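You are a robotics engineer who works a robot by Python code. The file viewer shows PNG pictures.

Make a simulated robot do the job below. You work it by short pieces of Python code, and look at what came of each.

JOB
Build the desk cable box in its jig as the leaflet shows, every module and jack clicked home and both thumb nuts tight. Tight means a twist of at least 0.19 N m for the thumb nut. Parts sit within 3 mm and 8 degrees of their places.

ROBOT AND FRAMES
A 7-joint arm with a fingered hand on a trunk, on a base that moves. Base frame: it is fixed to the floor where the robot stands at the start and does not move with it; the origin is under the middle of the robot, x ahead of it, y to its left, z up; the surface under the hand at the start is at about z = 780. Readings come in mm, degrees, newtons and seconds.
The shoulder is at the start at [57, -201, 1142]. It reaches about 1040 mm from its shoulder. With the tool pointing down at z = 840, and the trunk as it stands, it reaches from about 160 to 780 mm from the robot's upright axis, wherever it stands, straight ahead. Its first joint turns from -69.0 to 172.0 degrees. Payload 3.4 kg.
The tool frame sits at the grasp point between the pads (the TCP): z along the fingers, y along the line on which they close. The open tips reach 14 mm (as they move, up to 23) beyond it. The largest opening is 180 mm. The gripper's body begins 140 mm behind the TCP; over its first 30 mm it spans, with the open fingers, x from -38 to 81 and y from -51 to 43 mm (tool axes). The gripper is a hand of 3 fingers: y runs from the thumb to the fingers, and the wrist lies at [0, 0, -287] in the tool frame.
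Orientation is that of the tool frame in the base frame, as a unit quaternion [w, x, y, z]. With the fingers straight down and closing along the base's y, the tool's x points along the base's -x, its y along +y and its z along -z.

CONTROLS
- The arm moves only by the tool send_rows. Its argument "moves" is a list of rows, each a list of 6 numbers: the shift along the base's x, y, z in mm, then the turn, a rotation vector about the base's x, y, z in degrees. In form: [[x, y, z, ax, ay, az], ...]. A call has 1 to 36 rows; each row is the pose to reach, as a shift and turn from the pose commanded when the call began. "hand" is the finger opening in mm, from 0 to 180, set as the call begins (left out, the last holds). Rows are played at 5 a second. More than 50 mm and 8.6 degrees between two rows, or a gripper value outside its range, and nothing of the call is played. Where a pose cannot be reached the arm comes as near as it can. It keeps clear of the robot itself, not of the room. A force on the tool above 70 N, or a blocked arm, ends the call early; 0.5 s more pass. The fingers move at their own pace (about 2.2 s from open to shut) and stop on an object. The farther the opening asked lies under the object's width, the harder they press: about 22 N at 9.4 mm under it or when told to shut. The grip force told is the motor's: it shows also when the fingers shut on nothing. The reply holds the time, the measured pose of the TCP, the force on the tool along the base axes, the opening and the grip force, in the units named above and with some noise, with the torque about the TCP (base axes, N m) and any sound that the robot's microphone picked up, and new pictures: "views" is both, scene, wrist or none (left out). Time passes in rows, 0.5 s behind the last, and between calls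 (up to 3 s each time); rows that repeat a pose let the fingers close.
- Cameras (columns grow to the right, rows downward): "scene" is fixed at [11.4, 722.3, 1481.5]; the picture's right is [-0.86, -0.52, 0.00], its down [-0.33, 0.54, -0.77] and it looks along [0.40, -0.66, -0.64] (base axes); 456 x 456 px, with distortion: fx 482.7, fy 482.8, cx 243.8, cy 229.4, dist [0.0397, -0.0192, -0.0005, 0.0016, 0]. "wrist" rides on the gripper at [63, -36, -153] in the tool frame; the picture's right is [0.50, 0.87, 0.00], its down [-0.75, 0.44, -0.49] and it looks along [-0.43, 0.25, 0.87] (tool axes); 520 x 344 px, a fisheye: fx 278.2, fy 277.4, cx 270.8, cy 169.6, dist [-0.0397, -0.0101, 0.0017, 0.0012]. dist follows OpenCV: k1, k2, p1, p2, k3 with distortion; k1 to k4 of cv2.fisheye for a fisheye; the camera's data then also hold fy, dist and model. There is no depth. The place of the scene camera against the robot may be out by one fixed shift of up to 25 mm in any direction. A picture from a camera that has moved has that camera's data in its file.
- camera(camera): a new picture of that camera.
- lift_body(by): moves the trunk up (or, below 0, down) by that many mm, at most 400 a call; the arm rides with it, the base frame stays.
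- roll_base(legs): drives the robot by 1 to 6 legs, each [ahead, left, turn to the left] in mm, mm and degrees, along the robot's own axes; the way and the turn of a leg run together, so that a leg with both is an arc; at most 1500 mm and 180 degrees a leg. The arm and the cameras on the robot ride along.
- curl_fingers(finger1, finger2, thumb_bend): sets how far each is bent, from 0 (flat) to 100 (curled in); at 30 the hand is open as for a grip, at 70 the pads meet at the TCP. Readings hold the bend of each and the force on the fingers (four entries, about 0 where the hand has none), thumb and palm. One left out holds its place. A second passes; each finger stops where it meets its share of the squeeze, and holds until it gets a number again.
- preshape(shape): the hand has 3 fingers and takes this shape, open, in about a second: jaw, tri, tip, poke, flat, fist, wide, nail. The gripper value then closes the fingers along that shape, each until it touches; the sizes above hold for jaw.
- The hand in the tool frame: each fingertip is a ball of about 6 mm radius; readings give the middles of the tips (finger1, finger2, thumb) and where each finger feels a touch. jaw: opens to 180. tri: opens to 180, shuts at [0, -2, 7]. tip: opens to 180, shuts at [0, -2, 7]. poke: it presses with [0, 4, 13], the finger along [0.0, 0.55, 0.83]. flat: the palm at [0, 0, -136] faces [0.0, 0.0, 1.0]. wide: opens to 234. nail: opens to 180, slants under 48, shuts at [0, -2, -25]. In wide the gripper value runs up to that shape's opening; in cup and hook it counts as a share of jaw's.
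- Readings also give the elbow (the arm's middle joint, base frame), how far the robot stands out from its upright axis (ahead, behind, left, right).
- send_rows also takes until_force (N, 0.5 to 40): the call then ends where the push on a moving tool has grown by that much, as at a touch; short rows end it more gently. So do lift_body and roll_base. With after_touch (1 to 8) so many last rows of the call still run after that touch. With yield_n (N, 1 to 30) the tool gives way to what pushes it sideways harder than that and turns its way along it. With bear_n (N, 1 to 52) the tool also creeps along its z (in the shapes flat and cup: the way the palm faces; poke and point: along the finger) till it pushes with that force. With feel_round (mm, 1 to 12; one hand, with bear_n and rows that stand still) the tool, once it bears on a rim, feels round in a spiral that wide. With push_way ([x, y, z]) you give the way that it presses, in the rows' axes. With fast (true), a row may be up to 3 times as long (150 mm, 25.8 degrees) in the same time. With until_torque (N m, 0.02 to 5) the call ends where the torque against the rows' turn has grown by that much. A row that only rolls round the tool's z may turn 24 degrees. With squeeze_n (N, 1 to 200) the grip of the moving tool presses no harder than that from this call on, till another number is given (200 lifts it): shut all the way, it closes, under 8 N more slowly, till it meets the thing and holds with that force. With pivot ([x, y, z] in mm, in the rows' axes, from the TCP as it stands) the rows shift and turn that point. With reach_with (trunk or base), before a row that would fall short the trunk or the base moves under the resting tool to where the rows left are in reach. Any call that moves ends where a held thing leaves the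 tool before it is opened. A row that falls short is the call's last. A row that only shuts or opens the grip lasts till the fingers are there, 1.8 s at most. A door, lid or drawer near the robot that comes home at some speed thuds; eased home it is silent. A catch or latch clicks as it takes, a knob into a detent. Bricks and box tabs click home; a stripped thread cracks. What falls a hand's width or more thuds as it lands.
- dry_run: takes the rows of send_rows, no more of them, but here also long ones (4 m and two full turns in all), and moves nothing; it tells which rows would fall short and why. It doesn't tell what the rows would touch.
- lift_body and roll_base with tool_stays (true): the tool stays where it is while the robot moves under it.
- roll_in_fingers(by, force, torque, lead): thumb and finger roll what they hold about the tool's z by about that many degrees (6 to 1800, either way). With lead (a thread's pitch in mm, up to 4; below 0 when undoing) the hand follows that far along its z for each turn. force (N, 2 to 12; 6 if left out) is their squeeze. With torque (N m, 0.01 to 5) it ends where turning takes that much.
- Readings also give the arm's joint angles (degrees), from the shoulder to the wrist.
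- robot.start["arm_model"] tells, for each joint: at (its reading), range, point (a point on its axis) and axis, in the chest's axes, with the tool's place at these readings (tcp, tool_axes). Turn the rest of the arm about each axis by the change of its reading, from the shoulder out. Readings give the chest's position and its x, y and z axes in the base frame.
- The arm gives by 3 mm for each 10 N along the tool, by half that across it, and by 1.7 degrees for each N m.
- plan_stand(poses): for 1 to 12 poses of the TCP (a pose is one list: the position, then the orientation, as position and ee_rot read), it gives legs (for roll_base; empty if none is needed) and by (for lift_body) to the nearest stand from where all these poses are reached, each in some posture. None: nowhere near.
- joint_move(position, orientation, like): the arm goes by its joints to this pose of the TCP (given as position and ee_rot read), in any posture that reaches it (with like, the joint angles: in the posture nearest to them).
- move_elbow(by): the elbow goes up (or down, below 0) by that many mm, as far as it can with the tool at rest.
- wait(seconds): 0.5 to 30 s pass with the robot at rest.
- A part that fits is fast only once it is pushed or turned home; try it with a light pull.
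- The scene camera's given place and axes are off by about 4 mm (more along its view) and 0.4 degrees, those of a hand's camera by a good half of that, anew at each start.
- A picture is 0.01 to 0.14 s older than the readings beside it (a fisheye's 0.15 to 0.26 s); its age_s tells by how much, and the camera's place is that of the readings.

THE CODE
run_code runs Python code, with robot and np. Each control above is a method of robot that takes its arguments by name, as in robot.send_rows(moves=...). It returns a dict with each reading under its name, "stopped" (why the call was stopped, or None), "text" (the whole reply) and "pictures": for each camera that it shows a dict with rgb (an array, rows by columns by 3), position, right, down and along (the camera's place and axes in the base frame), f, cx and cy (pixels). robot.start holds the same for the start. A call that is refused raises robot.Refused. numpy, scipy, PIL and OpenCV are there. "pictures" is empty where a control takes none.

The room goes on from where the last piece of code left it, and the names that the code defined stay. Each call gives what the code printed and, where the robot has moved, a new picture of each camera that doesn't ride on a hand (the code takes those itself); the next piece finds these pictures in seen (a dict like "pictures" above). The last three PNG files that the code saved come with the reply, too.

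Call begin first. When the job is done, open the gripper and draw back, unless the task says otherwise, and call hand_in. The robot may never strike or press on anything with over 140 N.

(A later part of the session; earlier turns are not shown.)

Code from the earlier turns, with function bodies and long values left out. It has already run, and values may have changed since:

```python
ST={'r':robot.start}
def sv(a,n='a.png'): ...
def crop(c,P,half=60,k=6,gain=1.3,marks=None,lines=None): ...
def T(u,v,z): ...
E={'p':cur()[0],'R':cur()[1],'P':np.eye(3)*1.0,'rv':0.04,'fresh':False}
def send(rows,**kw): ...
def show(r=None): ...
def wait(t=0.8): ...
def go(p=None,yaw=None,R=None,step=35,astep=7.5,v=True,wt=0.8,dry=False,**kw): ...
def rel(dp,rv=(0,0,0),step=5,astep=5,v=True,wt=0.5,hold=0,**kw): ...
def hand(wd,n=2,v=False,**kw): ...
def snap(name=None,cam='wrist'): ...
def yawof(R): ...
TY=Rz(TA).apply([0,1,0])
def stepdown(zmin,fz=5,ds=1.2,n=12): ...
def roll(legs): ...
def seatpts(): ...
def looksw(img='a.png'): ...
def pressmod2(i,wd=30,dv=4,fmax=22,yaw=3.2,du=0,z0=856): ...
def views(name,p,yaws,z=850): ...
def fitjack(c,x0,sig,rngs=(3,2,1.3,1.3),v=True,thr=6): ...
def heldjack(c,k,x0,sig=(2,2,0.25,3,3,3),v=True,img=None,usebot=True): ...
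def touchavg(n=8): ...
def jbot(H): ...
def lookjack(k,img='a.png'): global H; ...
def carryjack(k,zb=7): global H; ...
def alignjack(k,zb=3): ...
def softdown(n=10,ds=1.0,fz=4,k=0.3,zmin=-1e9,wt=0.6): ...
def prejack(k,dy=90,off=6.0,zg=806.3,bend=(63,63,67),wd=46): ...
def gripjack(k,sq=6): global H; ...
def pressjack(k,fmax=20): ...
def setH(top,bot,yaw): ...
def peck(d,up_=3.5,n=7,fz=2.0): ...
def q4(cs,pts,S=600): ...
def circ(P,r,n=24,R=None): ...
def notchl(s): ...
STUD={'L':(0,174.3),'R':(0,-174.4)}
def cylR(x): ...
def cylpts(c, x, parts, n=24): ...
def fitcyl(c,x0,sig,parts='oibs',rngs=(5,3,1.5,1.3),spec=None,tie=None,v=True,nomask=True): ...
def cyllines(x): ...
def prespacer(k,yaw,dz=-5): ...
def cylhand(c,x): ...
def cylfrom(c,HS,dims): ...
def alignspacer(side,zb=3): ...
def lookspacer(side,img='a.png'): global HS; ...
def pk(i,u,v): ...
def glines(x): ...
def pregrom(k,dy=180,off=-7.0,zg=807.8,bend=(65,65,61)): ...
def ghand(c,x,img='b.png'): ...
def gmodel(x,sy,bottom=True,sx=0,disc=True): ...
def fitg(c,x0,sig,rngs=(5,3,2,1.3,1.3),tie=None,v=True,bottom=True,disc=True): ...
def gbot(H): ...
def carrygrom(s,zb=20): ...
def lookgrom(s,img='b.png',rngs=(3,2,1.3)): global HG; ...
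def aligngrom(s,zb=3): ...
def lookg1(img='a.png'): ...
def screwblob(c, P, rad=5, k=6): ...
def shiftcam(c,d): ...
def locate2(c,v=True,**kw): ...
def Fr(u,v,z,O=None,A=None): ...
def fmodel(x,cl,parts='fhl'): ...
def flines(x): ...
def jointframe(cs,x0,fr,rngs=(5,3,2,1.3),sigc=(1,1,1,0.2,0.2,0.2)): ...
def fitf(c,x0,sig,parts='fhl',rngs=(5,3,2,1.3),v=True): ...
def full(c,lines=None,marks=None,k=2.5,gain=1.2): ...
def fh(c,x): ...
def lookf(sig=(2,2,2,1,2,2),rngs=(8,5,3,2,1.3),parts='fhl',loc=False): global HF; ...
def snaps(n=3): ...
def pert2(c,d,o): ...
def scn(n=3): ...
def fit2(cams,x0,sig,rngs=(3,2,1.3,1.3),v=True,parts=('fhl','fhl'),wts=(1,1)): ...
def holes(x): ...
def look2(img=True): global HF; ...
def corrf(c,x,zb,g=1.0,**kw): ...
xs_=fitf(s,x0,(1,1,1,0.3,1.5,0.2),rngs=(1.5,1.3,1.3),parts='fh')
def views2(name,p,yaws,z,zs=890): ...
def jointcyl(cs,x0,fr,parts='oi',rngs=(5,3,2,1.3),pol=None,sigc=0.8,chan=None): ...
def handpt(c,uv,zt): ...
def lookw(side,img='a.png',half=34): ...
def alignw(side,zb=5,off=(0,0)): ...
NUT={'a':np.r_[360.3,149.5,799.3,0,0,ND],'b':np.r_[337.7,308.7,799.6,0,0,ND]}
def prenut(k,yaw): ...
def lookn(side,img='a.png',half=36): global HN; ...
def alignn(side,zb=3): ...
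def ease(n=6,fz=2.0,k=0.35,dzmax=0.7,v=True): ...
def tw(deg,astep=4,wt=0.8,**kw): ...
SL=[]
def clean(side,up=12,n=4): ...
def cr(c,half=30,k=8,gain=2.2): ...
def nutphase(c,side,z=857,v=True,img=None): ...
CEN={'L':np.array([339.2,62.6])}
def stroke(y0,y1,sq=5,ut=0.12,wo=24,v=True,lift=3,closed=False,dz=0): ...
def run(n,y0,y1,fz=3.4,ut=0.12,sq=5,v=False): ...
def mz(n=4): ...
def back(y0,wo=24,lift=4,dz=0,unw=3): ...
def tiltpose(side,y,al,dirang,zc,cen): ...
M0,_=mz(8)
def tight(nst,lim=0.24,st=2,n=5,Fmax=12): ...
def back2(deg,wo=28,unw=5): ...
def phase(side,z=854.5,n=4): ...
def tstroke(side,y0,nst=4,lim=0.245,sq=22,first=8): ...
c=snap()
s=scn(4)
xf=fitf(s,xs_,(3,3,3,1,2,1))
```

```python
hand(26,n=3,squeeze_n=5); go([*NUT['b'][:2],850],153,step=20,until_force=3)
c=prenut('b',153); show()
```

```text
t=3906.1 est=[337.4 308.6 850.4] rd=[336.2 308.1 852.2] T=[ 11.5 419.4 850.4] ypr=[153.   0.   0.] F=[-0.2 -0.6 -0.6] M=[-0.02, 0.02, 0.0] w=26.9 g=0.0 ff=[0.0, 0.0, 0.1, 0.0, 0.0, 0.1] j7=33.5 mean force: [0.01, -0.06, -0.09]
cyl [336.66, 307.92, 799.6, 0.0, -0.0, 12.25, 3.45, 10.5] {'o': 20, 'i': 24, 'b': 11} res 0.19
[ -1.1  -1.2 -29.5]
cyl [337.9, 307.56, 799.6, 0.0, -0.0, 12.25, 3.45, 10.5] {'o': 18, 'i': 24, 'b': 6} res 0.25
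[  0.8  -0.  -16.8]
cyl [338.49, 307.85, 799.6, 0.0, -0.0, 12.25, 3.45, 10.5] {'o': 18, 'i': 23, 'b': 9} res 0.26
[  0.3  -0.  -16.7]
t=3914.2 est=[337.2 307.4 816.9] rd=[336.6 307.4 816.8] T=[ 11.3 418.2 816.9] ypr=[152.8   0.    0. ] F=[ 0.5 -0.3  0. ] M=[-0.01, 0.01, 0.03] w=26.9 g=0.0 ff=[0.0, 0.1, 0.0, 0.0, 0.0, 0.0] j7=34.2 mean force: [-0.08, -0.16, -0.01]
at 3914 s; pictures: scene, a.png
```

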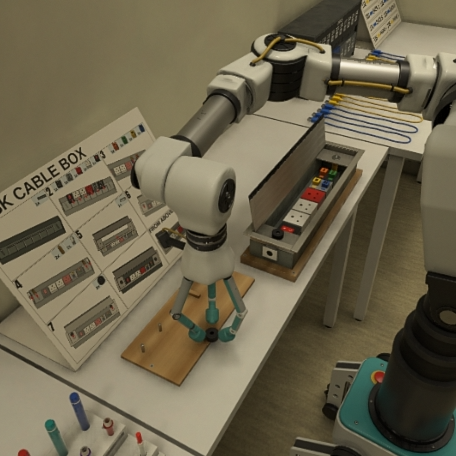

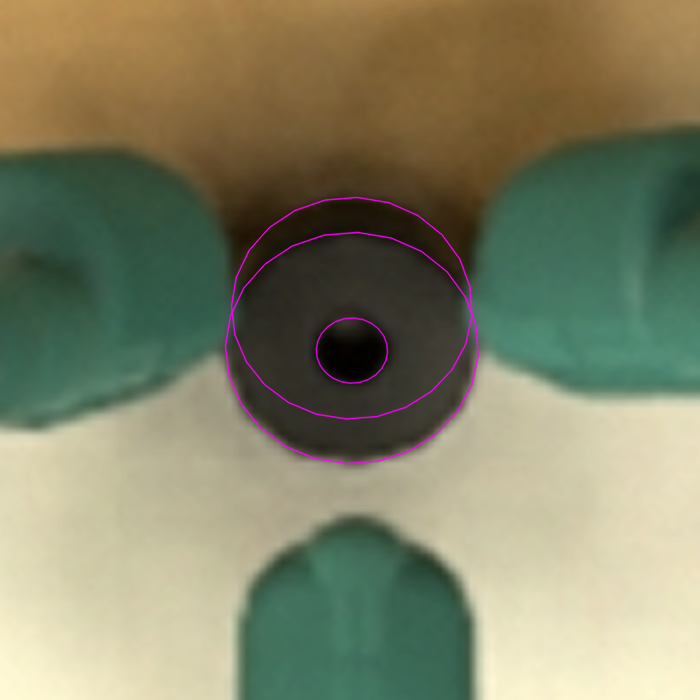

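```python
hand(30,n=3); rel([0.3,0,-3],v=False)
softdown(5,ds=1.6,fz=1.0)
hand(0,n=7,squeeze_n=5); wait(0.8); show(); print(ST['r']['fingertips'])
rel([0,0,25],step=4); 
c=snap(); x=fitcyl(c,[*c['pose'][0][:2],c['pose'][0][2]-6.5,0,0,12.25,3.45,10.5],(2,2,2,2,2,0,0,0),parts='oib',spec={'o':(None,0),'i':((.4,.4,.2),1),'b':(None,0)},nomask=False); HN=cylhand(c,x); print(HN)
sv(np.hstack([crop(c,x[:3],40,7,gain=1.6),crop(c,x[:3],40,7,lines=cyllines(x),gain=1.6)]),'a.png')
```

```text
812.0 [338.1, 307.7, 810.2] [-0.3 -0.4 -0.1] [0.0, 0.0] 0.1
810.4 [338.6, 307.2, 809.9] [0.  0.1 0.4] [0.0, 0.1] 0.1
808.9 [338.9, 308.1, 809.6] [ 0.2 -0.5  0.1] [0.1, 0.0] 0.1
807.3 [337.8, 308.5, 807.5] [ 0.2 -0.1 -0.3] [0.0, 0.0] 0.0
805.7 [339.4, 307.8, 806.1] [-0.2 -0.2  0. ] [0.0, 0.0] 0.0
t=3924.2 est=[337.9 307.7 805.7] rd=[339.4 307.8 806.1] T=[ 11.9 418.5 805.7] ypr=[152.7   0.1   0. ] F=[0.5 0.5 0.2] M=[0.0, 0.03, 0.0] w=22.1 g=4.7 ff=[4.3, 4.3, 0.0, 0.0, 4.2, 0.1] j7=34.1 mean force: [0.08, 0.03, -0.39] | touch: [[10.7, 5.7, 7.1], [-10.0, 6.2, 7.0], [0.3, -11.9, 7.2]]
[[13.6, 8.3, 7.6], [-13.5, 7.6, 7.2], [0.2, -15.8, 6.9]]
t=3926.5 est=[338.  307.7 830.6] rd=[338.8 307.9 829.3] T=[ 12.  418.5 830.6] ypr=[152.7   0.1   0. ] F=[-0.5 -0.8  0.2] M=[0.02, -0.01, 0.0] w=22.5 g=5.5 ff=[4.4, 4.4, 0.0, 0.0, 4.4, 0.0] j7=33.9 mean force: [0.44, 0.18, -0.41] | touch: [[11.4, 4.6, 7.1], [-10.0, 5.0, 7.2], [2.2, -12.0, 8.0]]
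cyl [338.51, 308.5, 825.7, -0.13, -1.65, 12.25, 3.45, 10.5] {'o': 14, 'i': 17, 'b': 7} res 0.16
(array([-0.2,  0. ,  6.5]), array([ 0.1, -0.1, 17. ]))
at 3927 s; pictures: scene, a.png
```

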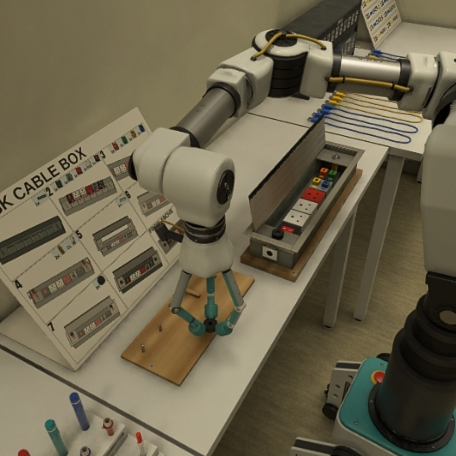

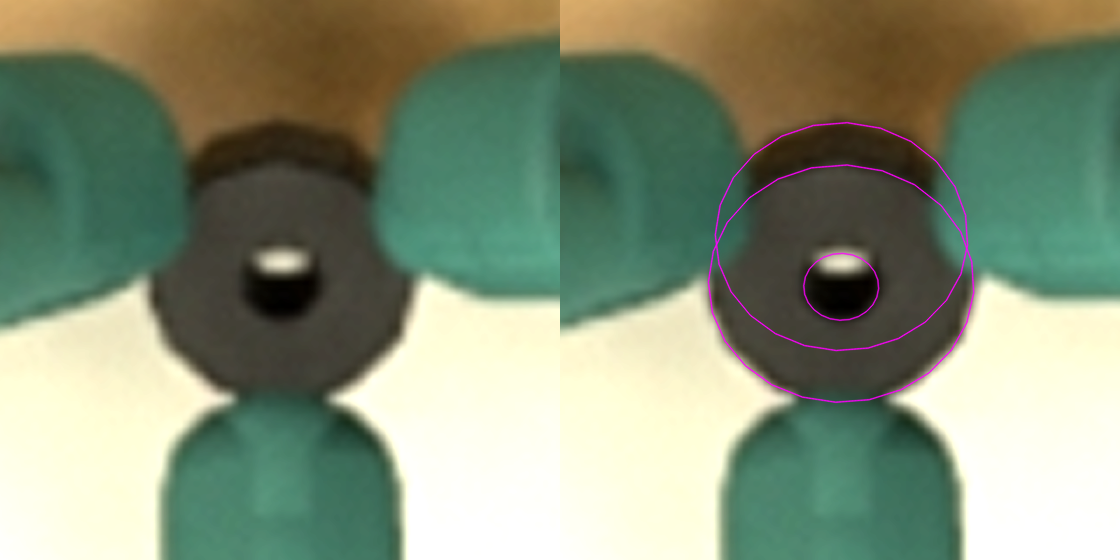

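```python
go([*E['p'][:2],990],160,step=15,until_force=4,v=False)
go(T(*STUD['R'],990),160,step=20,v=True)
go(T(*STUD['R'],895),160,step=8,until_force=2.5)
print(ST['r']['joint angles'],ST['r']['elbow'])
c,x,e=lookn('R',half=55)
```

```text
t=3942.3 est=[ 358.7 -284.7  990.2] rd=[ 358.9 -283.8  991. ] T=[   0.1 -174.1  990.2] ypr=[160.   0.   0.] F=[ 0.6  0.4 -0.3] M=[-0.01, -0.02, 0.01] w=22.2 g=4.8 ff=[4.7, 3.7, 0.0, 0.0, 4.5, 0.0] j7=-16.1 mean force: [0.08, 0.13, -0.04] | touch: [[11.8, 5.2, 7.0], [-10.7, 5.3, 7.0], [1.0, -12.8, 6.4]]
t=3947.4 est=[ 358.7 -285.1  895.2] rd=[ 358.8 -285.6  896.2] T=[   0.  -174.5  895.2] ypr=[160.   0.   0.] F=[ 0.4 -0.2  0.5] M=[0.04, -0.03, -0.02] w=22.2 g=5.4 ff=[4.7, 3.8, 0.1, 0.0, 4.5, 0.1] j7=-18.5 mean force: [-0.1, 0.46, -0.14] | touch: [[11.3, 4.8, 6.1], [-10.3, 5.9, 7.2], [1.4, -12.8, 7.6]]
[98.3, 78.4, -75.4, 129.3, -81.9, 100.9, -18.5] [169.4, -570.4, 1117.4]
screws [[-1.3, -1.2]] locate [1.06, 0.75, -0.56, -0.06, -0.02, 0.05] edges 0 0 pts 7 0.13
hand [[-0.0, -0.1, 6.5], [0.3, -0.2, 17.0]] nut bottom - stud top [ 0.7  0.1 25.8] tilt [-0.  -1.9] [-0.1, 0.46, -0.14]
at 3947 s; pictures: scene, a.png
```

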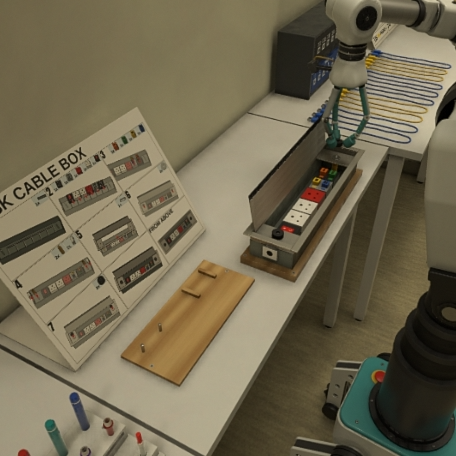

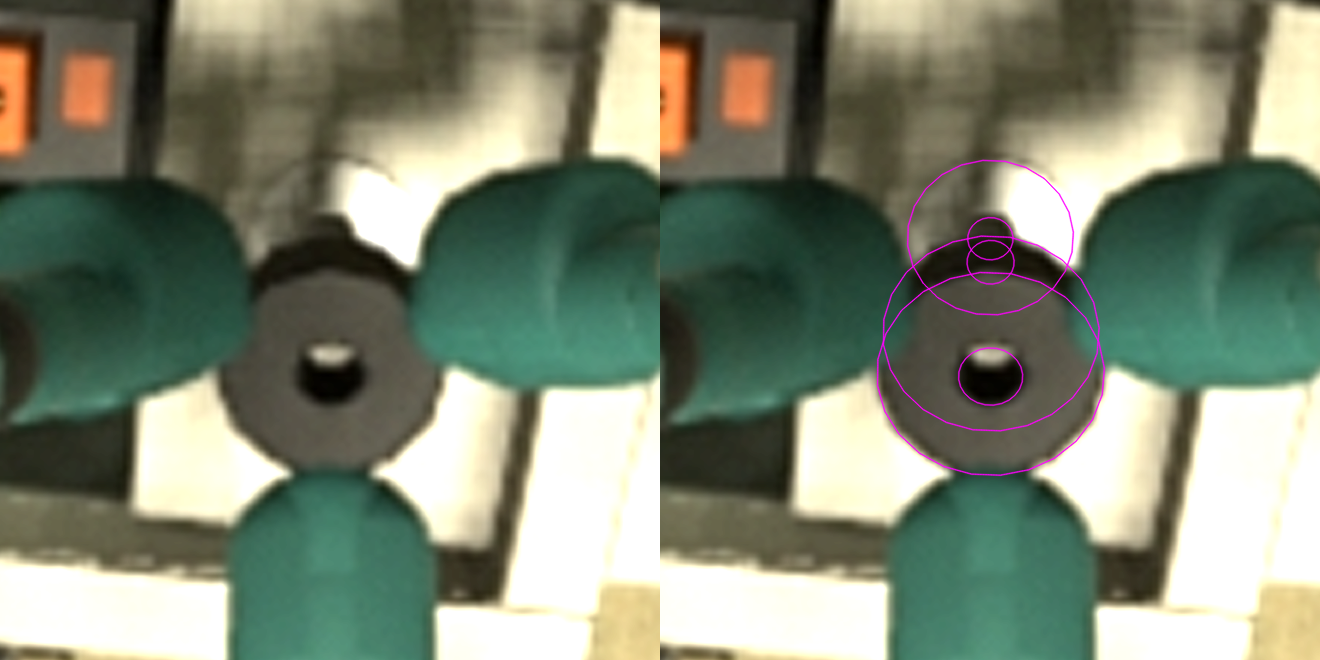

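```python
c,x,e=alignn('R',3)
rel(0.4*TY,v=False)
softdown(13,fz=1.8)
c,x,e=lookn('R')
```

```text
screws [[-1.3, -1.2]] locate [1.07, 0.77, -0.55, -0.06, -0.02, 0.05] edges 0 0 pts 7 0.13
hand [[-0.1, -0.1, 6.5], [0.3, -0.2, 16.9]] nut bottom - stud top [ 0.7  0.1 25.8] tilt [-0. -2.] [-0.1, 0.46, -0.14]
screws [[-1.3, -1.3]] locate [1.0, 0.48, -0.29, -0.07, 0.01, 0.05] edges 0 0 pts 8 0.11
hand [[0.1, -0.7, 6.5], [0.3, -0.8, 16.9]] nut bottom - stud top [0.3 0.3 2.9] tilt [-0.1 -1.6] [-0.09, 0.05, -0.28]
871.5 [357.0, -285.1, 871.6] [-0.1  0.3 -0.2] [4.3, 3.4] 4.5
870.5 [357.7, -284.1, 870.7] [ 0.2 -0.   0.1] [4.4, 3.4] 4.5
869.5 [357.5, -285.9, 869.3] [ 0.1 -0.   0.2] [4.3, 3.3] 4.5
868.5 [357.5, -285.7, 868.3] [ 0.1 -0.2 -0.3] [4.4, 3.4] 4.5
867.4 [357.2, -285.9, 866.8] [ 0.2  0.  -0.4] [4.5, 3.4] 4.5
866.4 [358.1, -284.7, 865.6] [-1.1 -0.8  0.3] [4.7, 4.2] 4.1
865.2 [358.2, -284.7, 862.9] [-0.2 -0.4 -0. ] [4.9, 3.5] 4.4
864.1 [358.2, -284.8, 862.9] [-0.5  0.1 -0.3] [4.6, 4.1] 4.7
863.1 [359.2, -285.1, 863.2] [-1.8  0.6 -0.4] [4.2, 4.1] 4.9
862.2 [359.2, -284.6, 863.1] [-0.3 -0.5  0.2] [3.7, 2.7] 3.2
861.3 [356.7, -284.9, 862.8] [-0.2 -1.1  2.3] [4.9, 3.6] 3.6
screws [[-1.2, -0.8]] locate [0.79, 0.34, -0.49, -0.27, 0.01, -0.0] edges 0 0 pts 8 0.08
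hand [[-0.2, 0.4, 6.5], [0.0, 0.3, 17.0]] nut bottom - stud top [-1.2 -0.1 -6.1] tilt [-0.2 -1.4] [-0.23, -1.14, 2.26]
at 3965 s; pictures: scene, a.png
```

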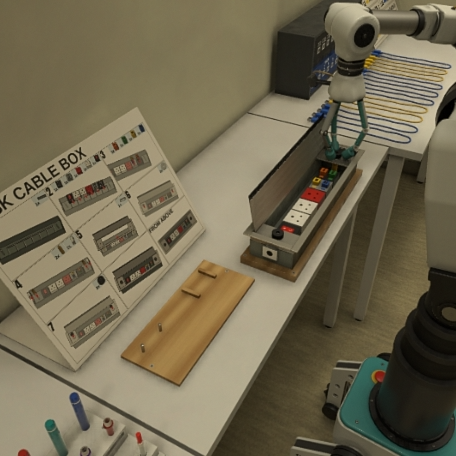

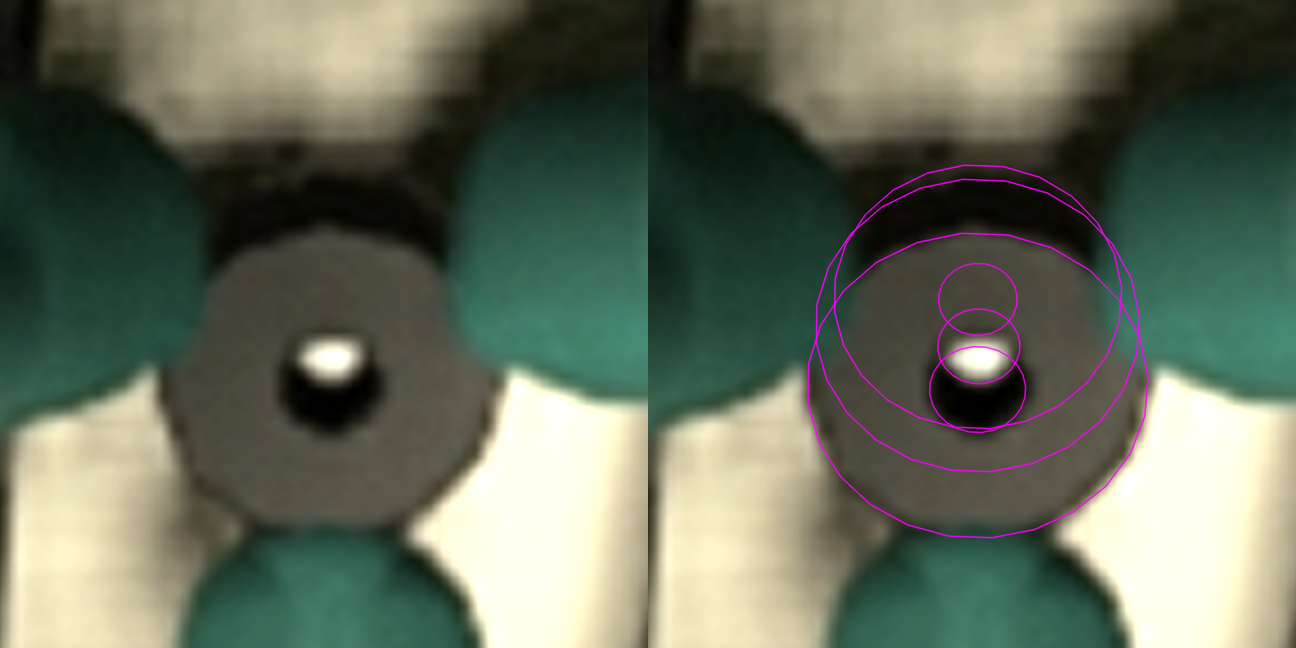

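```python
ease(6,fz=2.3)
tw(-5,until_torque=0.1); tw(-5,until_torque=0.1)
ease(2,fz=2.3)
CEN['R']=E['p'][:2].copy(); zR=E['p'][2]
hand(27,n=4); wait(0.6); show()
rel([0,0,12],step=3,v=False,until_force=3); hand(23,n=3); tw(19,until_force=2)
c=phase('R',z=856.5); print(CEN,zR)
sv(crop(c,T(*STUD['R'],850),70,5,gain=1.6),'a.png')
```

```text
[ 357.2 -285.3  861.2] [356.5, -285.3, 862.7] [0.61, -0.12, 3.17] [0.01, -0.03, -0.04] [4.9, 3.4] 4.5
[ 357.5 -285.3  861.5] [356.6, -285.3, 862.6] [0.79, 0.0, 2.82] [-0.03, 0.01, 0.02] [4.8, 3.5] 4.9
[ 357.7 -285.3  861.7] [356.7, -285.4, 862.8] [-0.25, 0.25, 1.33] [0.01, 0.02, -0.01] [4.4, 3.9] 4.9
[ 357.7 -285.3  861.4] [357.2, -285.2, 862.5] [-1.87, 0.12, 2.85] [0.02, 0.01, 0.05] [4.4, 4.4] 4.7
[ 357.1 -285.3  861.5] [356.6, -284.9, 861.9] [-0.44, 1.09, 3.62] [0.05, -0.01, -0.03] [4.4, 3.5] 5.4
[ 357.  -284.9  861.9] [356.4, -284.5, 862.3] [0.05, -0.48, 2.15] [-0.02, -0.02, -0.01] [4.1, 2.9] 3.6
155.0 [ 356.9 -285.   862. ] [354.9, -285.8, 862.6] F [1.9, 1.06, 1.75] M [-0.01, -0.05, 0.06] w 24.1 [4.6, 3.2] 4.8 
150.0 [ 356.8 -285.   862. ] [355.5, -285.7, 862.8] F [-0.21, 1.16, 0.66] M [-0.01, 0.01, 0.04] w 23.7 [4.3, 3.9] 4.5 
[ 356.8 -284.6  861.5] [356.7, -283.5, 861.2] [-1.08, 1.11, 2.66] [0.0, 0.02, 0.03] [4.5, 4.2] 4.8
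[ 356.4 -284.2  861.6] [356.6, -283.3, 861.0] [-0.27, -0.53, 3.16] [-0.03, 0.04, -0.04] [5.3, 3.9] 4.5
t=3980.1 est=[ 356.4 -284.2  861.6] rd=[ 356.3 -284.9  860.9] T=[  -2.2 -173.6  861.6] ypr=[150.    0.    0.1] F=[ 0.8 -0.5  1. ] M=[0.05, 0.0, 0.0] w=26.3 g=0.0 ff=[0.2, 0.1, 0.1, 0.0, 0.2, 0.0] j7=-9.2 mean force: [-0.18, 0.28, 0.2]
169.0 [ 356.4 -284.3  873.5] [356.6, -284.7, 872.3] F [0.19, -0.33, 0.12] M [-0.01, -0.02, -0.02] w 22.6 [0.0, 0.0] 0.0 
centre [ 359.6 -284.9] rel hand [  0.5   0.3 -16.2] phase 4.0 amp 0.09 n 122
{'L': array([339.2,  62.6]), 'R': array([ 356.4, -284.2])} 861.6242656705372
at 3985 s; pictures: scene, a.png
```

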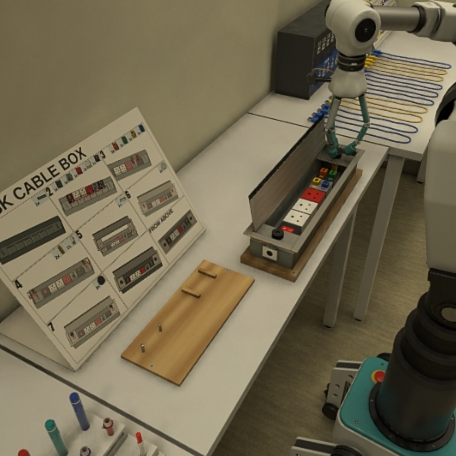

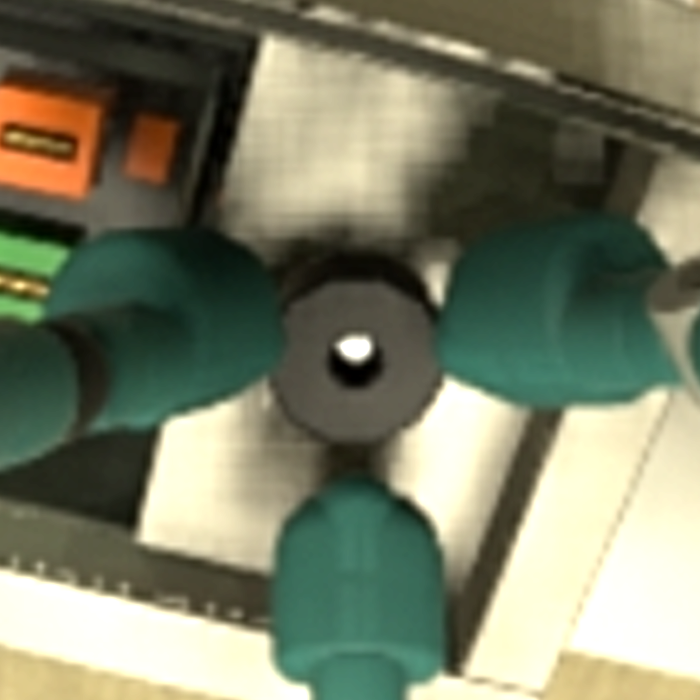

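```python
hand(24,n=3); rel([0.3,0.1,0],[0,0,-1],v=False); softdown(6,ds=1.25,fz=1.5)
cs=[clean('R')]; nutphase(cs[-1],'R',z=856)
for j in range(3):
    stroke(168,148); print(SL[-1]['touch']); cs.append(clean('R')); nutphase(cs[-1],'R',z=856)
```

```text
872.2 [355.1, -285.2, 871.7] [0.1 0.1 0.1] [0.0, 0.0] 0.0
870.9 [357.1, -285.5, 869.9] [-0.1  0.2  0.1] [0.0, 0.1] 0.0
869.6 [357.1, -285.5, 869.9] [ 0.  -0.  -0.1] [0.0, 0.0] 0.0
868.4 [356.9, -283.8, 869.4] [ 0.2 -0.1 -0.1] [0.0, 0.0] 0.1
867.2 [355.8, -284.4, 867.1] [ 0.2 -0.6  0.4] [0.2, 0.0] 0.0
865.9 [357.7, -284.1, 865.5] [ 0.  -0.9  0.4] [0.8, 0.0] 0.0
centre [ 357.6 -284.5] rel hand [ -0.4  -1.5 -24.5] phase 1.6 amp 0.108 n 122
4000.6 148.0 [ 356.8 -284.3  866. ] zr 867.0 866.3 F0 [ 0.1 -0.3  0.9] F [0.7 0.3 1.7] Mz 0.01 0.08 0.02 w 21.1 [3.3, 3.0] 3.7 open [0.6, 0.3] 0.7 back [0.3, 0.0] 0.3 
[[11.3, 4.9, 8.7], [-9.4, 4.2, 8.9], [0.1, -12.9, 9.2]]
centre [ 357.8 -285.8] rel hand [ -0.1  -1.6 -22.9] phase -14.4 amp 0.131 n 124
4009.8 148.0 [ 356.8 -284.3  866. ] zr 866.1 866.2 F0 [-0.5  1.1  0.5] F [1.3 2.8 3.2] Mz 0.01 0.01 0.06 w 19.0 [4.4, 3.3] 6.3 open [0.2, 0.2] 0.2 back [0.5, 0.0] 0.0 
[[12.0, 7.5, 9.4], [-6.9, 5.2, 8.9], [1.0, -13.1, 9.0]]
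centre [ 356.5 -284.9] rel hand [  1.5  -1.4 -22.9] phase -4.1 amp 0.104 n 126
4021.1 148.0 [ 356.8 -284.3  866. ] zr 868.3 868.5 F0 [-0.3  0.1  4.7] F [-2.9  2.6  5.6] Mz 0.02 0.0 0.0 w 18.1 [2.6, 5.8] 6.0 open [0.0, 0.1] 0.0 back [0.4, 0.1] 0.3 
[[12.8, 3.6, 13.7], [-9.3, 3.6, 11.2], [3.0, -11.6, 11.7]]
centre [ 357.4 -284.3] rel hand [  0.9  -0.2 -21.7] phase 6.0 amp 0.147 n 119
at 4028 s; pictures: scene
```

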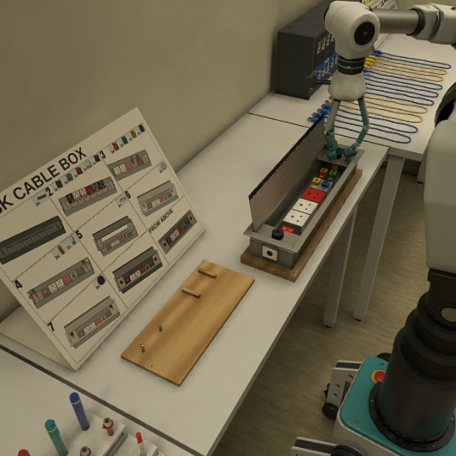

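```python
def run2(n,y0,y1,dz=-0.05,ut=0.11,sq=5,wo=24.5):
    hi=0
    for j in range(n):
        st=stroke(y0,y1,dz=dz,ut=ut,sq=sq,v=False,wo=wo); s=SL[-1]; q=ST['r']; tz=[t[2] for t in (s['touch'] or []) if t is not None]
        print(s['t'],round(s['ye']),'z',round(s['z'],2),'zr',round(s['zr'],1),'F0',s['F0'],'F',s['F'],'M',*s['M'],'w',s['w'],'nt',len(tz),round(float(np.mean(tz)),1) if tz else None,'back',q['finger forces'][:2],q['finger forces'][4],st or '')
        hi=hi+1 if (s['M'][1]+s['M'][2])/2>0.065 else 0
        if st or hi>=3 or max(q['finger forces'])>2 or abs((yawof(E['R'])-y0+180)%360-180)>1.5: return st
rel([0.1,-0.5,-0.1],v=False)
run2(24,168,148)
c=clean('R'); nutphase(c,'R',z=856)
sv(np.hstack([crop(k,T(*STUD['R'],856),28,8,gain=1.9) for k in (cs[0],c)]),'a.png')
```

```text
4032.1 148 z 865.89 zr 865.8 F0 [0.5 2.5 1.4] F [0.8 3.8 1.4] M 0.03 -0.02 0.04 w 18.4 nt 3 9.7 back [0.2, 0.0] 0.1 
4039.5 148 z 865.8 zr 865.1 F0 [-0.   0.3 -0.3] F [ 0.2  1.2 -0.8] M 0.02 0.04 0.03 w 19.2 nt 3 8.1 back [0.2, 0.0] 0.7 
4045.5 148 z 865.77 zr 866.6 F0 [-0.4 -0.3  1.3] F [-1.1  0.1  4.3] M -0.04 0.0 0.01 w 20.9 nt 3 10.1 back [0.0, 0.0] 0.0 
4052.4 148 z 865.7 zr 865.3 F0 [0.  0.8 0.2] F [0.3 2.3 0.1] M -0.01 0.03 0.04 w 20.8 nt 3 8.1 back [0.1, 0.0] 0.1 
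4058.2 148 z 865.72 zr 866.9 F0 [0.3 1.1 0.4] F [-0.9  1.4 -0.5] M 0.01 0.04 0.03 w 17.9 nt 3 7.7 back [0.1, 0.0] 0.5 
4064.5 148 z 865.65 zr 865.5 F0 [-0.8 -0.   0.8] F [0.9 0.8 0.8] M -0.01 0.05 0.03 w 21.7 nt 3 9.1 back [0.0, 0.0] 0.2 
4069.9 148 z 865.59 zr 865.3 F0 [ 0.3 -0.2  1.1] F [-1.1  0.8  1.4] M 0.03 0.05 0.05 w 21.0 nt 3 8.9 back [0.1, 0.0] 0.1 
4075.5 148 z 865.52 zr 866.8 F0 [-0.1  0.2  0.9] F [-0.4 -1.5  3.1] M -0.01 0.0 0.01 w 19.6 nt 3 11.1 back [0.2, 0.0] 0.5 
4082.6 148 z 865.46 zr 865.2 F0 [ 0.1 -0.5  0.2] F [-0.6  1.2 -0.7] M 0.0 -0.01 0.01 w 22.8 nt 3 8.8 back [0.0, 0.0] 0.2 
4088.2 148 z 865.41 zr 866.2 F0 [ 0.7 -0.6  3. ] F [-0.9 -2.6  6.6] M -0.01 0.03 0.01 w 20.5 nt 3 9.9 back [0.3, 0.0] 0.4 
4095.4 148 z 865.34 zr 864.6 F0 [-0.7 -0.3  0.9] F [-0.3  0.4  3.9] M 0.03 0.04 0.06 w 23.7 nt 3 8.9 back [2.1, 0.4] 1.2 
centre [ 358.7 -285.8] rel hand [ -0.1  -0.2 -21.4] phase -4.7 amp 0.091 n 126
at 4101 s; pictures: scene, a.png
```

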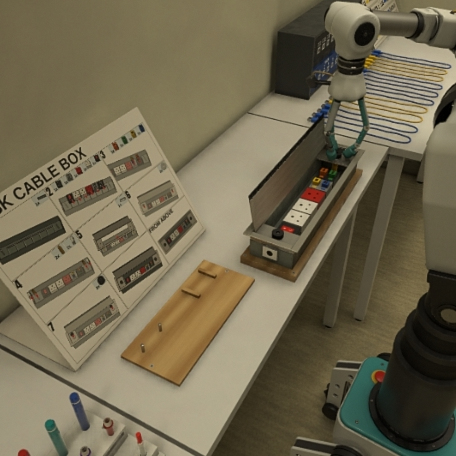

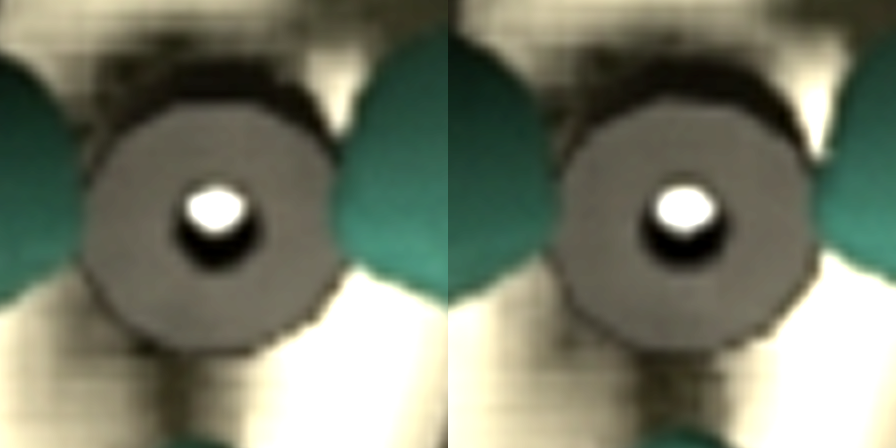

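```python
def stroke(y0,y1,sq=5,ut=0.12,wo=24,v=True,lift=3.5,closed=False,dz=0):
    if not closed: hand(0,n=3,squeeze_n=sq)
    wait(0.5); q0=ST['r']; F0=np.array(q0['mean force'])
    d=y1-yawof(E['R']); d=(d+180)%360-180
    r=rel([0,0,0],[0,0,d],astep=5,v=False,wt=0,until_torque=ut); st=r['stopped']; Mend=r['torque']
    wait(0.5); q=ST['r']; F=np.array(q['mean force']); ye=yawof(E['R']); zc=E['p'][2]
    qo=hand(min(27,max(wo,q['gripper_width']+4.5)),n=2)
    d=y0-yawof(E['R']); d=(d+180)%360-180; n=max(2,int(np.ceil(abs(d)/7)))
    rows=[[0,0,lift,0,0,0]]+[[0,0,lift,0,0,d*(i+1)/n] for i in range(n)]+[[0,0,dz,0,0,d]]
    q2=send(rows)
    rec=dict(t=q['time_s'],ye=ye,z=zc,F0=F0,F=F,M=(q0['torque'][2],Mend[2],q['torque'][2]),w=q['gripper_width'],st=st,touch=q.get('touch'),tips=q['fingertips'],zr=(q0['position'][2]+q['position'][2])/2); SL.append(rec)
    return st
hand(27,n=3); rel([0,0.1,0.2],v=False)
run2(24,167,148,dz=-0.045)
c=clean('R'); nutphase(c,'R',z=855)
sv(np.hstack([crop(k,T(*STUD['R'],856),28,8,gain=1.9) for k in (cs[0],c)]),'a.png')
```

```text
4106.3 148 z 865.45 zr 865.7 F0 [0.1 0.9 0.5] F [1.2 2.5 1.4] M 0.03 0.04 0.04 w 19.4 nt 3 9.3 back [0.5, 0.1] 0.0 
4112.4 148 z 865.4 zr 865.4 F0 [0.7 0.6 0.7] F [-1.   1.8  0.3] M -0.01 0.01 0.04 w 19.5 nt 3 8.7 back [0.0, 0.0] 0.1 
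4118.4 148 z 865.33 zr 864.5 F0 [1.3 1.2 0.2] F [ 3.6  0.8 -0.2] M -0.01 0.03 0.03 w 19.5 nt 3 9.2 back [0.3, 0.0] 0.0 
4124.2 148 z 865.31 zr 865.3 F0 [0.9 0.8 0.7] F [0.1 3.6 2.5] M 0.02 0.05 0.0 w 18.4 nt 3 8.8 back [0.0, 0.0] 0.0 
4130.5 148 z 865.27 zr 865.1 F0 [0.4 0.1 1. ] F [3.  0.8 2.2] M -0.02 0.0 0.02 w 19.5 nt 3 9.4 back [0.3, 0.0] 0.3 
4136.9 148 z 865.27 zr 866.0 F0 [0.3 1.2 1.3] F [-0.8  1.4  0.8] M 0.02 0.03 0.03 w 19.5 nt 3 10.1 back [0.6, 0.0] 0.1 
4142.9 148 z 865.15 zr 863.9 F0 [-0.5  0.2 -0.3] F [-0.4  2.9  0.1] M 0.0 0.07 0.06 w 20.0 nt 3 8.0 back [0.2, 0.1] 0.3 
4149.1 148 z 865.12 zr 866.0 F0 [0.9 0.7 1.1] F [1.3 1.9 2.4] M 0.0 0.03 0.03 w 19.3 nt 3 10.5 back [0.1, 0.1] 0.2 
4154.9 148 z 865.08 zr 866.8 F0 [0.4 2.7 1.9] F [-0.7  1.8  6.1] M 0.02 0.01 0.08 w 16.7 nt 3 12.1 back [0.3, 0.1] 0.0 
4162.0 148 z 865.04 zr 866.2 F0 [0.5 0.5 1. ] F [-1.2  0.6  6.5] M 0.01 0.02 0.01 w 17.9 nt 3 11.9 back [0.0, 0.0] 0.3 
4168.8 148 z 864.95 zr 864.1 F0 [ 0.8 -0.   1.4] F [ 0.2 -1.4  1.1] M -0.01 0.02 0.04 w 19.4 nt 3 9.8 back [0.1, 0.1] 0.3 
4175.0 148 z 864.91 zr 865.0 F0 [0.9 0.8 0.7] F [0.7 0.  3.6] M 0.04 0.0 0.01 w 19.4 nt 3 9.0 back [0.1, 0.0] 0.0 
4180.9 148 z 864.86 zr 867.2 F0 [ 0.  -0.3  4.8] F [2.3 0.  5.4] M -0.02 0.03 0.03 w 18.7 nt 3 12.2 back [1.4, 0.1] 0.0 
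4186.9 148 z 864.82 zr 867.5 F0 [-0.4 -0.1  4.1] F [-0.5  0.2  6.3] M -0.01 0.03 0.03 w 17.5 nt 3 11.6 back [0.2, 0.0] 0.0 
4193.7 148 z 864.71 zr 863.7 F0 [0.5 1.5 0.5] F [1.  2.2 1.2] M 0.02 0.03 0.01 w 19.0 nt 3 9.1 back [0.0, 0.0] 0.0 
4200.1 148 z 864.69 zr 865.0 F0 [ 0.4 -0.3  0.3] F [-0.3  2.1  0.6] M -0.01 0.01 0.03 w 20.8 nt 3 9.2 back [0.0, 0.0] 0.1 
4206.4 148 z 864.69 zr 865.5 F0 [0.6 0.3 1.9] F [-0.1 -0.7  2.4] M -0.03 0.03 0.03 w 21.0 nt 3 9.1 back [0.1, 0.0] 0.0 
4212.3 148 z 864.65 zr 866.3 F0 [0.7 1.4 1.1] F [ 0.4 -1.5  6.9] M 0.03 0.01 0.03 w 18.7 nt 3 12.1 back [0.1, 0.1] 0.2 
4219.1 148 z 864.6 zr 867.2 F0 [ 0.1 -0.4  4.7] F [ 0.6 -1.1  5.7] M 0.0 0.02 0.03 w 18.2 nt 3 12.2 back [0.6, 0.0] 0.0 
4225.8 148 z 864.56 zr 867.3 F0 [-0.1 -1.   6. ] F [0.8 1.2 8.2] M 0.01 0.01 0.06 w 18.8 nt 3 11.9 back [0.3, 0.1] 0.0 
4232.2 148 z 864.5 zr 866.0 F0 [1.6 1.6 0.4] F [1.6 0.8 5.8] M 0.02 0.02 0.02 w 17.6 nt 3 11.9 back [0.0, 0.0] 0.0 
4238.9 148 z 864.46 zr 866.1 F0 [ 0.9 -0.3  5.1] F [0.8 1.3 5.8] M 0.01 0.03 0.05 w 17.7 nt 3 12.1 back [0.8, 0.0] 0.1 
4246.0 148 z 864.41 zr 865.1 F0 [1.  0.2 2. ] F [-0.8  0.1  7.4] M -0.01 0.01 0.02 w 18.3 nt 3 11.9 back [0.4, 0.1] 0.0 
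4253.1 148 z 864.36 zr 866.6 F0 [1.  2.1 2.3] F [ 0.7 -0.2  5.8] M 0.01 0.04 0.02 w 17.3 nt 3 12.4 back [0.1, 0.1] 0.1 
centre [ 357.2 -285.3] rel hand [  0.1   0.  -23.1] phase -3.4 amp 0.149 n 128
at 4259 s; pictures: scene, a.png
```

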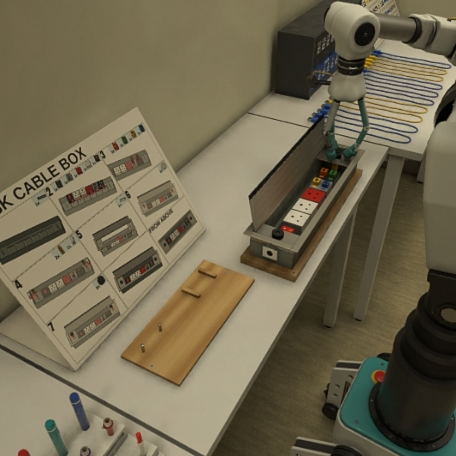

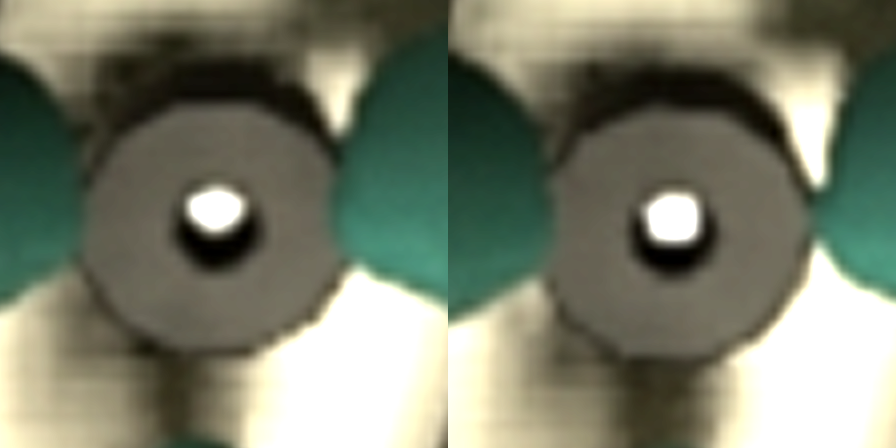

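```python
rel([0.2,0.2,-0.2],v=False)
run2(24,167,148,dz=-0.045)
c=clean('R'); nutphase(c,'R',z=854.5)
sv(np.hstack([crop(k,T(*STUD['R'],856),28,8,gain=1.9) for k in (cs[0],c)]),'a.png'); print(ST['r']['joint angles'],ST['r']['elbow'])
```

```text
4263.7 148 z 864.14 zr 866.7 F0 [-0.4  0.7  1.4] F [ 1.2 -0.4  6.1] M 0.06 0.07 -0.02 w 17.2 nt 3 11.9 back [0.0, 0.0] 0.0 
4270.1 148 z 864.13 zr 864.7 F0 [-0.9  0.3  0.6] F [-0.4  0.8  1.1] M 0.0 0.04 0.01 w 21.2 nt 3 10.3 back [0.0, 0.0] 0.1 
4276.8 148 z 864.08 zr 865.5 F0 [ 0.5 -2.4  6. ] F [-2.1 -1.3  6.6] M -0.01 0.04 0.0 w 19.1 nt 3 12.3 back [0.3, 0.1] 0.1 
4283.8 148 z 864.06 zr 864.4 F0 [-0.   1.1  1. ] F [-0.4  1.7  0.8] M 0.03 0.04 0.07 w 19.2 nt 3 9.1 back [0.0, 0.1] 0.1 
4290.4 148 z 864.01 zr 866.5 F0 [-0.8 -0.3  7.5] F [-1.3  0.8  6.4] M 0.01 0.04 0.01 w 17.3 nt 3 12.2 back [0.2, 0.0] 0.0 
4297.3 148 z 863.97 zr 868.0 F0 [ 0.4 -1.2  5.2] F [-0.9  0.8  5.8] M -0.01 0.01 0.02 w 17.9 nt 3 12.1 back [0.0, 0.0] 0.1 
4303.6 148 z 863.96 zr 865.4 F0 [-0.9  0.5  1.4] F [ 0.6 -0.3  3. ] M 0.01 0.02 -0.01 w 18.7 nt 3 10.8 back [0.1, 0.1] 0.1 
4310.8 148 z 863.92 zr 866.9 F0 [-0.5 -0.6  5.2] F [-1.1  1.5  3.1] M 0.0 0.06 0.02 w 18.1 nt 3 12.6 back [0.1, 0.1] 0.2 
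4317.3 148 z 863.87 zr 865.3 F0 [-0.5  0.4  6. ] F [ 0.8 -0.2  6. ] M 0.0 0.02 0.01 w 18.2 nt 3 12.0 back [0.0, 0.0] 0.0 
4324.2 148 z 863.94 zr 865.7 F0 [ 0.4 -0.8  0.6] F [-0.5 -0.6  2.8] M 0.01 0.06 0.03 w 18.6 nt 3 12.2 back [0.7, 0.0] 0.0 
4330.5 148 z 863.9 zr 866.7 F0 [-0.1  0.1  4.8] F [-2.   2.9  5.9] M -0.01 0.06 0.04 w 16.2 nt 3 12.8 back [0.0, 0.0] 0.1 
4337.4 148 z 863.85 zr 866.8 F0 [ 0.7 -1.2  6. ] F [-0.7  0.   8.6] M 0.01 0.02 0.01 w 18.3 nt 3 11.6 back [0.5, 0.1] 0.0 
4344.1 148 z 863.81 zr 866.6 F0 [-0.5 -0.5  5.3] F [-1.2  1.4  3.6] M 0.02 0.0 0.03 w 18.3 nt 3 12.2 back [0.4, 0.0] 0.0 
4350.2 148 z 863.76 zr 866.1 F0 [ 0.1 -0.5  5.3] F [-0.6  1.5  6.1] M -0.04 0.05 0.05 w 19.1 nt 3 12.0 back [0.0, 0.0] 0.1 
4357.2 148 z 863.72 zr 866.8 F0 [ 0.2 -1.3  5.2] F [-0.6  0.1  5.8] M 0.0 0.01 0.04 w 17.7 nt 3 12.5 back [0.0, 0.0] 0.0 
4363.8 148 z 863.67 zr 866.8 F0 [ 0.1 -1.6  4. ] F [-1.6 -2.7  6.2] M -0.01 0.02 0.02 w 18.2 nt 3 12.1 back [0.4, 0.0] 0.1 
4371.0 148 z 863.63 zr 866.6 F0 [-0.3  0.1  5.1] F [-0.8  0.7  6.3] M 0.0 -0.01 0.04 w 15.9 nt 3 13.1 back [0.0, 0.0] 0.0 
4377.9 148 z 863.58 zr 866.1 F0 [ 1.8 -0.4  3.7] F [-0.8 -1.4  3.8] M 0.0 -0.01 0.03 w 17.9 nt 3 12.3 back [0.1, 0.0] 0.0 
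4384.5 148 z 863.54 zr 866.6 F0 [-0.4 -1.8  3.9] F [-0.3 -0.9  6.1] M 0.04 0.05 0.04 w 18.7 nt 3 12.0 back [0.0, 0.0] 0.1 
4390.9 148 z 863.49 zr 867.1 F0 [-0.2  0.   4.6] F [ 0.3 -0.5  6.3] M 0.03 0.04 -0.01 w 16.8 nt 3 13.0 back [0.1, 0.0] 0.0 
4397.7 148 z 863.45 zr 866.1 F0 [-0.2 -0.5  5.4] F [ 0.1 -1.   6.2] M -0.02 0.03 0.01 w 16.8 nt 3 12.6 back [0.0, 0.1] 0.0 
4404.1 148 z 863.4 zr 866.2 F0 [ 1.  -1.2  4.8] F [-0.2 -1.4  4.3] M 0.01 0.02 0.04 w 20.5 nt 3 11.9 back [0.0, 0.0] 0.1 
4410.9 148 z 863.36 zr 866.2 F0 [-0.2  0.6  5.7] F [-1.2  1.4  3.6] M -0.02 0.02 0.03 w 16.2 nt 3 13.2 back [0.0, 0.0] 0.1 
4417.3 148 z 863.31 zr 866.8 F0 [0.1 0.  3.7] F [0.6 1.5 5.8] M 0.04 0.06 0.02 w 15.6 nt 3 13.2 back [0.0, 0.0] 0.0 
centre [ 358.1 -285.1] rel hand [  0.5  -1.5 -23.3] phase -12.3 amp 0.131 n 124
[61.5, 74.5, -39.1, 130.4, -88.6, 106.8, -25.5] [170.6, -565.8, 1056.1]
at 4424 s; pictures: scene, a.png
```

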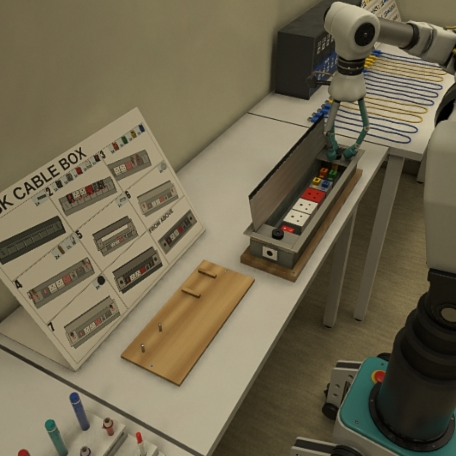

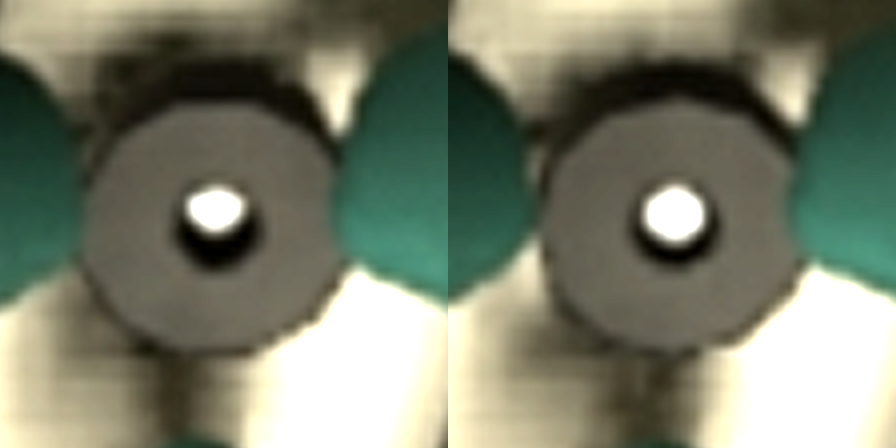

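```python
rel([0,-0.3,0.2],v=False)
run2(20,167,148,dz=-0.04)
c=clean('R'); nutphase(c,'R',z=854.5)
sv(np.hstack([crop(k,T(*STUD['R'],856),28,8,gain=1.9) for k in (cs[0],c)]),'a.png'); print(ST['r']['joint angles'],ST['r']['elbow'])
```

```text
4428.6 148 z 863.62 zr 865.7 F0 [-0.2  1.4  5.1] F [-0.6  1.3  3.5] M 0.0 0.08 0.03 w 16.2 nt 3 13.2 back [0.1, 0.0] 0.0 
4434.6 148 z 863.58 zr 865.3 F0 [-0.1 -0.4  3.7] F [ 0.2 -0.4  3.3] M 0.03 0.02 0.02 w 18.2 nt 3 11.4 back [0.0, 0.0] 0.0 
4441.6 148 z 863.54 zr 867.3 F0 [ 1.9 -4.1  4.5] F [ 0.4 -5.   8.7] M 0.01 0.04 0.05 w 12.7 nt 2 13.5 back [0.1, 0.0] 0.0 
4448.6 148 z 863.5 zr 866.0 F0 [-0.5  0.1  5.9] F [ 0.2 -0.4  3.5] M 0.0 0.03 0.01 w 16.2 nt 3 12.9 back [0.0, 0.1] 0.0 
4454.9 148 z 863.46 zr 866.3 F0 [ 0.6 -0.8  5.3] F [-0.2 -0.8  3.6] M -0.01 0.04 -0.01 w 17.1 nt 3 12.8 back [0.1, 0.1] 0.0 
4461.2 148 z 863.42 zr 865.8 F0 [0.2 0.  4.2] F [0.1 2.2 5.8] M 0.03 0.02 -0.01 w 15.1 nt 3 13.1 back [0.0, 0.0] 0.0 
4468.2 148 z 863.38 zr 866.3 F0 [ 0.5 -0.6  3.4] F [-1.2  0.9  3.6] M 0.03 0.05 0.04 w 15.3 nt 3 12.4 back [0.1, 0.1] 0.0 
4474.5 148 z 863.34 zr 866.8 F0 [ 0.4 -0.6  3.2] F [1.5 0.1 3.5] M 0.02 0.0 0.04 w 15.6 nt 3 12.9 back [0.1, 0.0] 0.1 
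4480.9 148 z 863.3 zr 865.9 F0 [-0.2 -0.2  4.6] F [-0.9  1.2  3.4] M 0.01 0.05 0.02 w 16.5 nt 3 12.5 back [0.1, 0.0] 0.0 
4487.6 148 z 863.26 zr 866.8 F0 [-3.7 -3.1  3.9] F [-4.1 -3.4  6.1] M -0.02 0.05 0.02 w 13.8 nt 2 14.0 back [0.0, 0.0] 0.0 
4494.5 148 z 863.22 zr 866.0 F0 [-0.1 -0.5  3.3] F [ 0.6 -0.6  3.5] M 0.01 -0.01 0.04 w 16.3 nt 3 12.9 back [0.0, 0.0] 0.0 
4500.7 148 z 863.32 zr 865.7 F0 [ 0.2 -0.6  4.7] F [0.8 1.6 0.8] M 0.0 0.06 0.03 w 19.1 nt 3 12.3 back [0.0, 0.0] 0.1 
4506.6 148 z 863.42 zr 866.0 F0 [-0.7 -0.5  2.3] F [-0.3  0.7  3.5] M 0.01 0.05 0.05 w 15.1 nt 3 12.5 back [0.1, 0.1] 0.1 
4512.6 148 z 863.5 zr 866.0 F0 [-0.   0.5  4.6] F [ 0.2 -0.6  1.1] M 0.04 0.03 0.03 w 15.2 nt 3 12.9 back [0.0, 0.0] 0.1 
4518.7 148 z 863.56 zr 865.7 F0 [ 0.1 -0.8  2.2] F [-0.6  1.9  3.6] M -0.01 0.06 0.01 w 16.1 nt 3 13.1 back [0.2, 0.0] 0.0 
4525.7 148 z 863.52 zr 865.1 F0 [-0.1 -1.1  3.6] F [-0.5  0.8  3.5] M -0.01 0.01 0.05 w 18.8 nt 3 12.6 back [0.1, 0.0] 0.0 
4532.3 148 z 863.48 zr 866.2 F0 [-0.5 -0.6  4.1] F [-1.3 -0.7  4. ] M 0.02 0.01 0.01 w 15.3 nt 3 12.5 back [0.0, 0.0] 0.0 
4538.9 148 z 863.44 zr 865.7 F0 [ 0.1 -0.2  3.2] F [-1.   1.2  3.5] M -0.01 0.02 0.02 w 16.2 nt 3 13.2 back [0.0, 0.0] 0.1 
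4545.6 148 z 863.4 zr 866.8 F0 [-3.8 -0.2  4.6] F [-5.5 -0.9  3.7] M 0.0 0.02 0.06 w 9.0 nt 1 12.4 back [0.1, 0.2] 0.0 
4552.4 148 z 863.36 zr 865.9 F0 [-0.6  0.8  3.2] F [0.5 2.7 3.4] M 0.01 0.05 0.02 w 12.3 nt 3 14.2 back [0.1, 0.1] 0.0 
centre [ 359.8 -285. ] rel hand [  2.    0.7 -24.4] phase 12.6 amp 0.091 n 119
[58.5, 73.6, -35.7, 130.4, -89.1, 108.0, -25.3] [168.4, -565.4, 1045.6]
at 4559 s; pictures: scene, a.png
```

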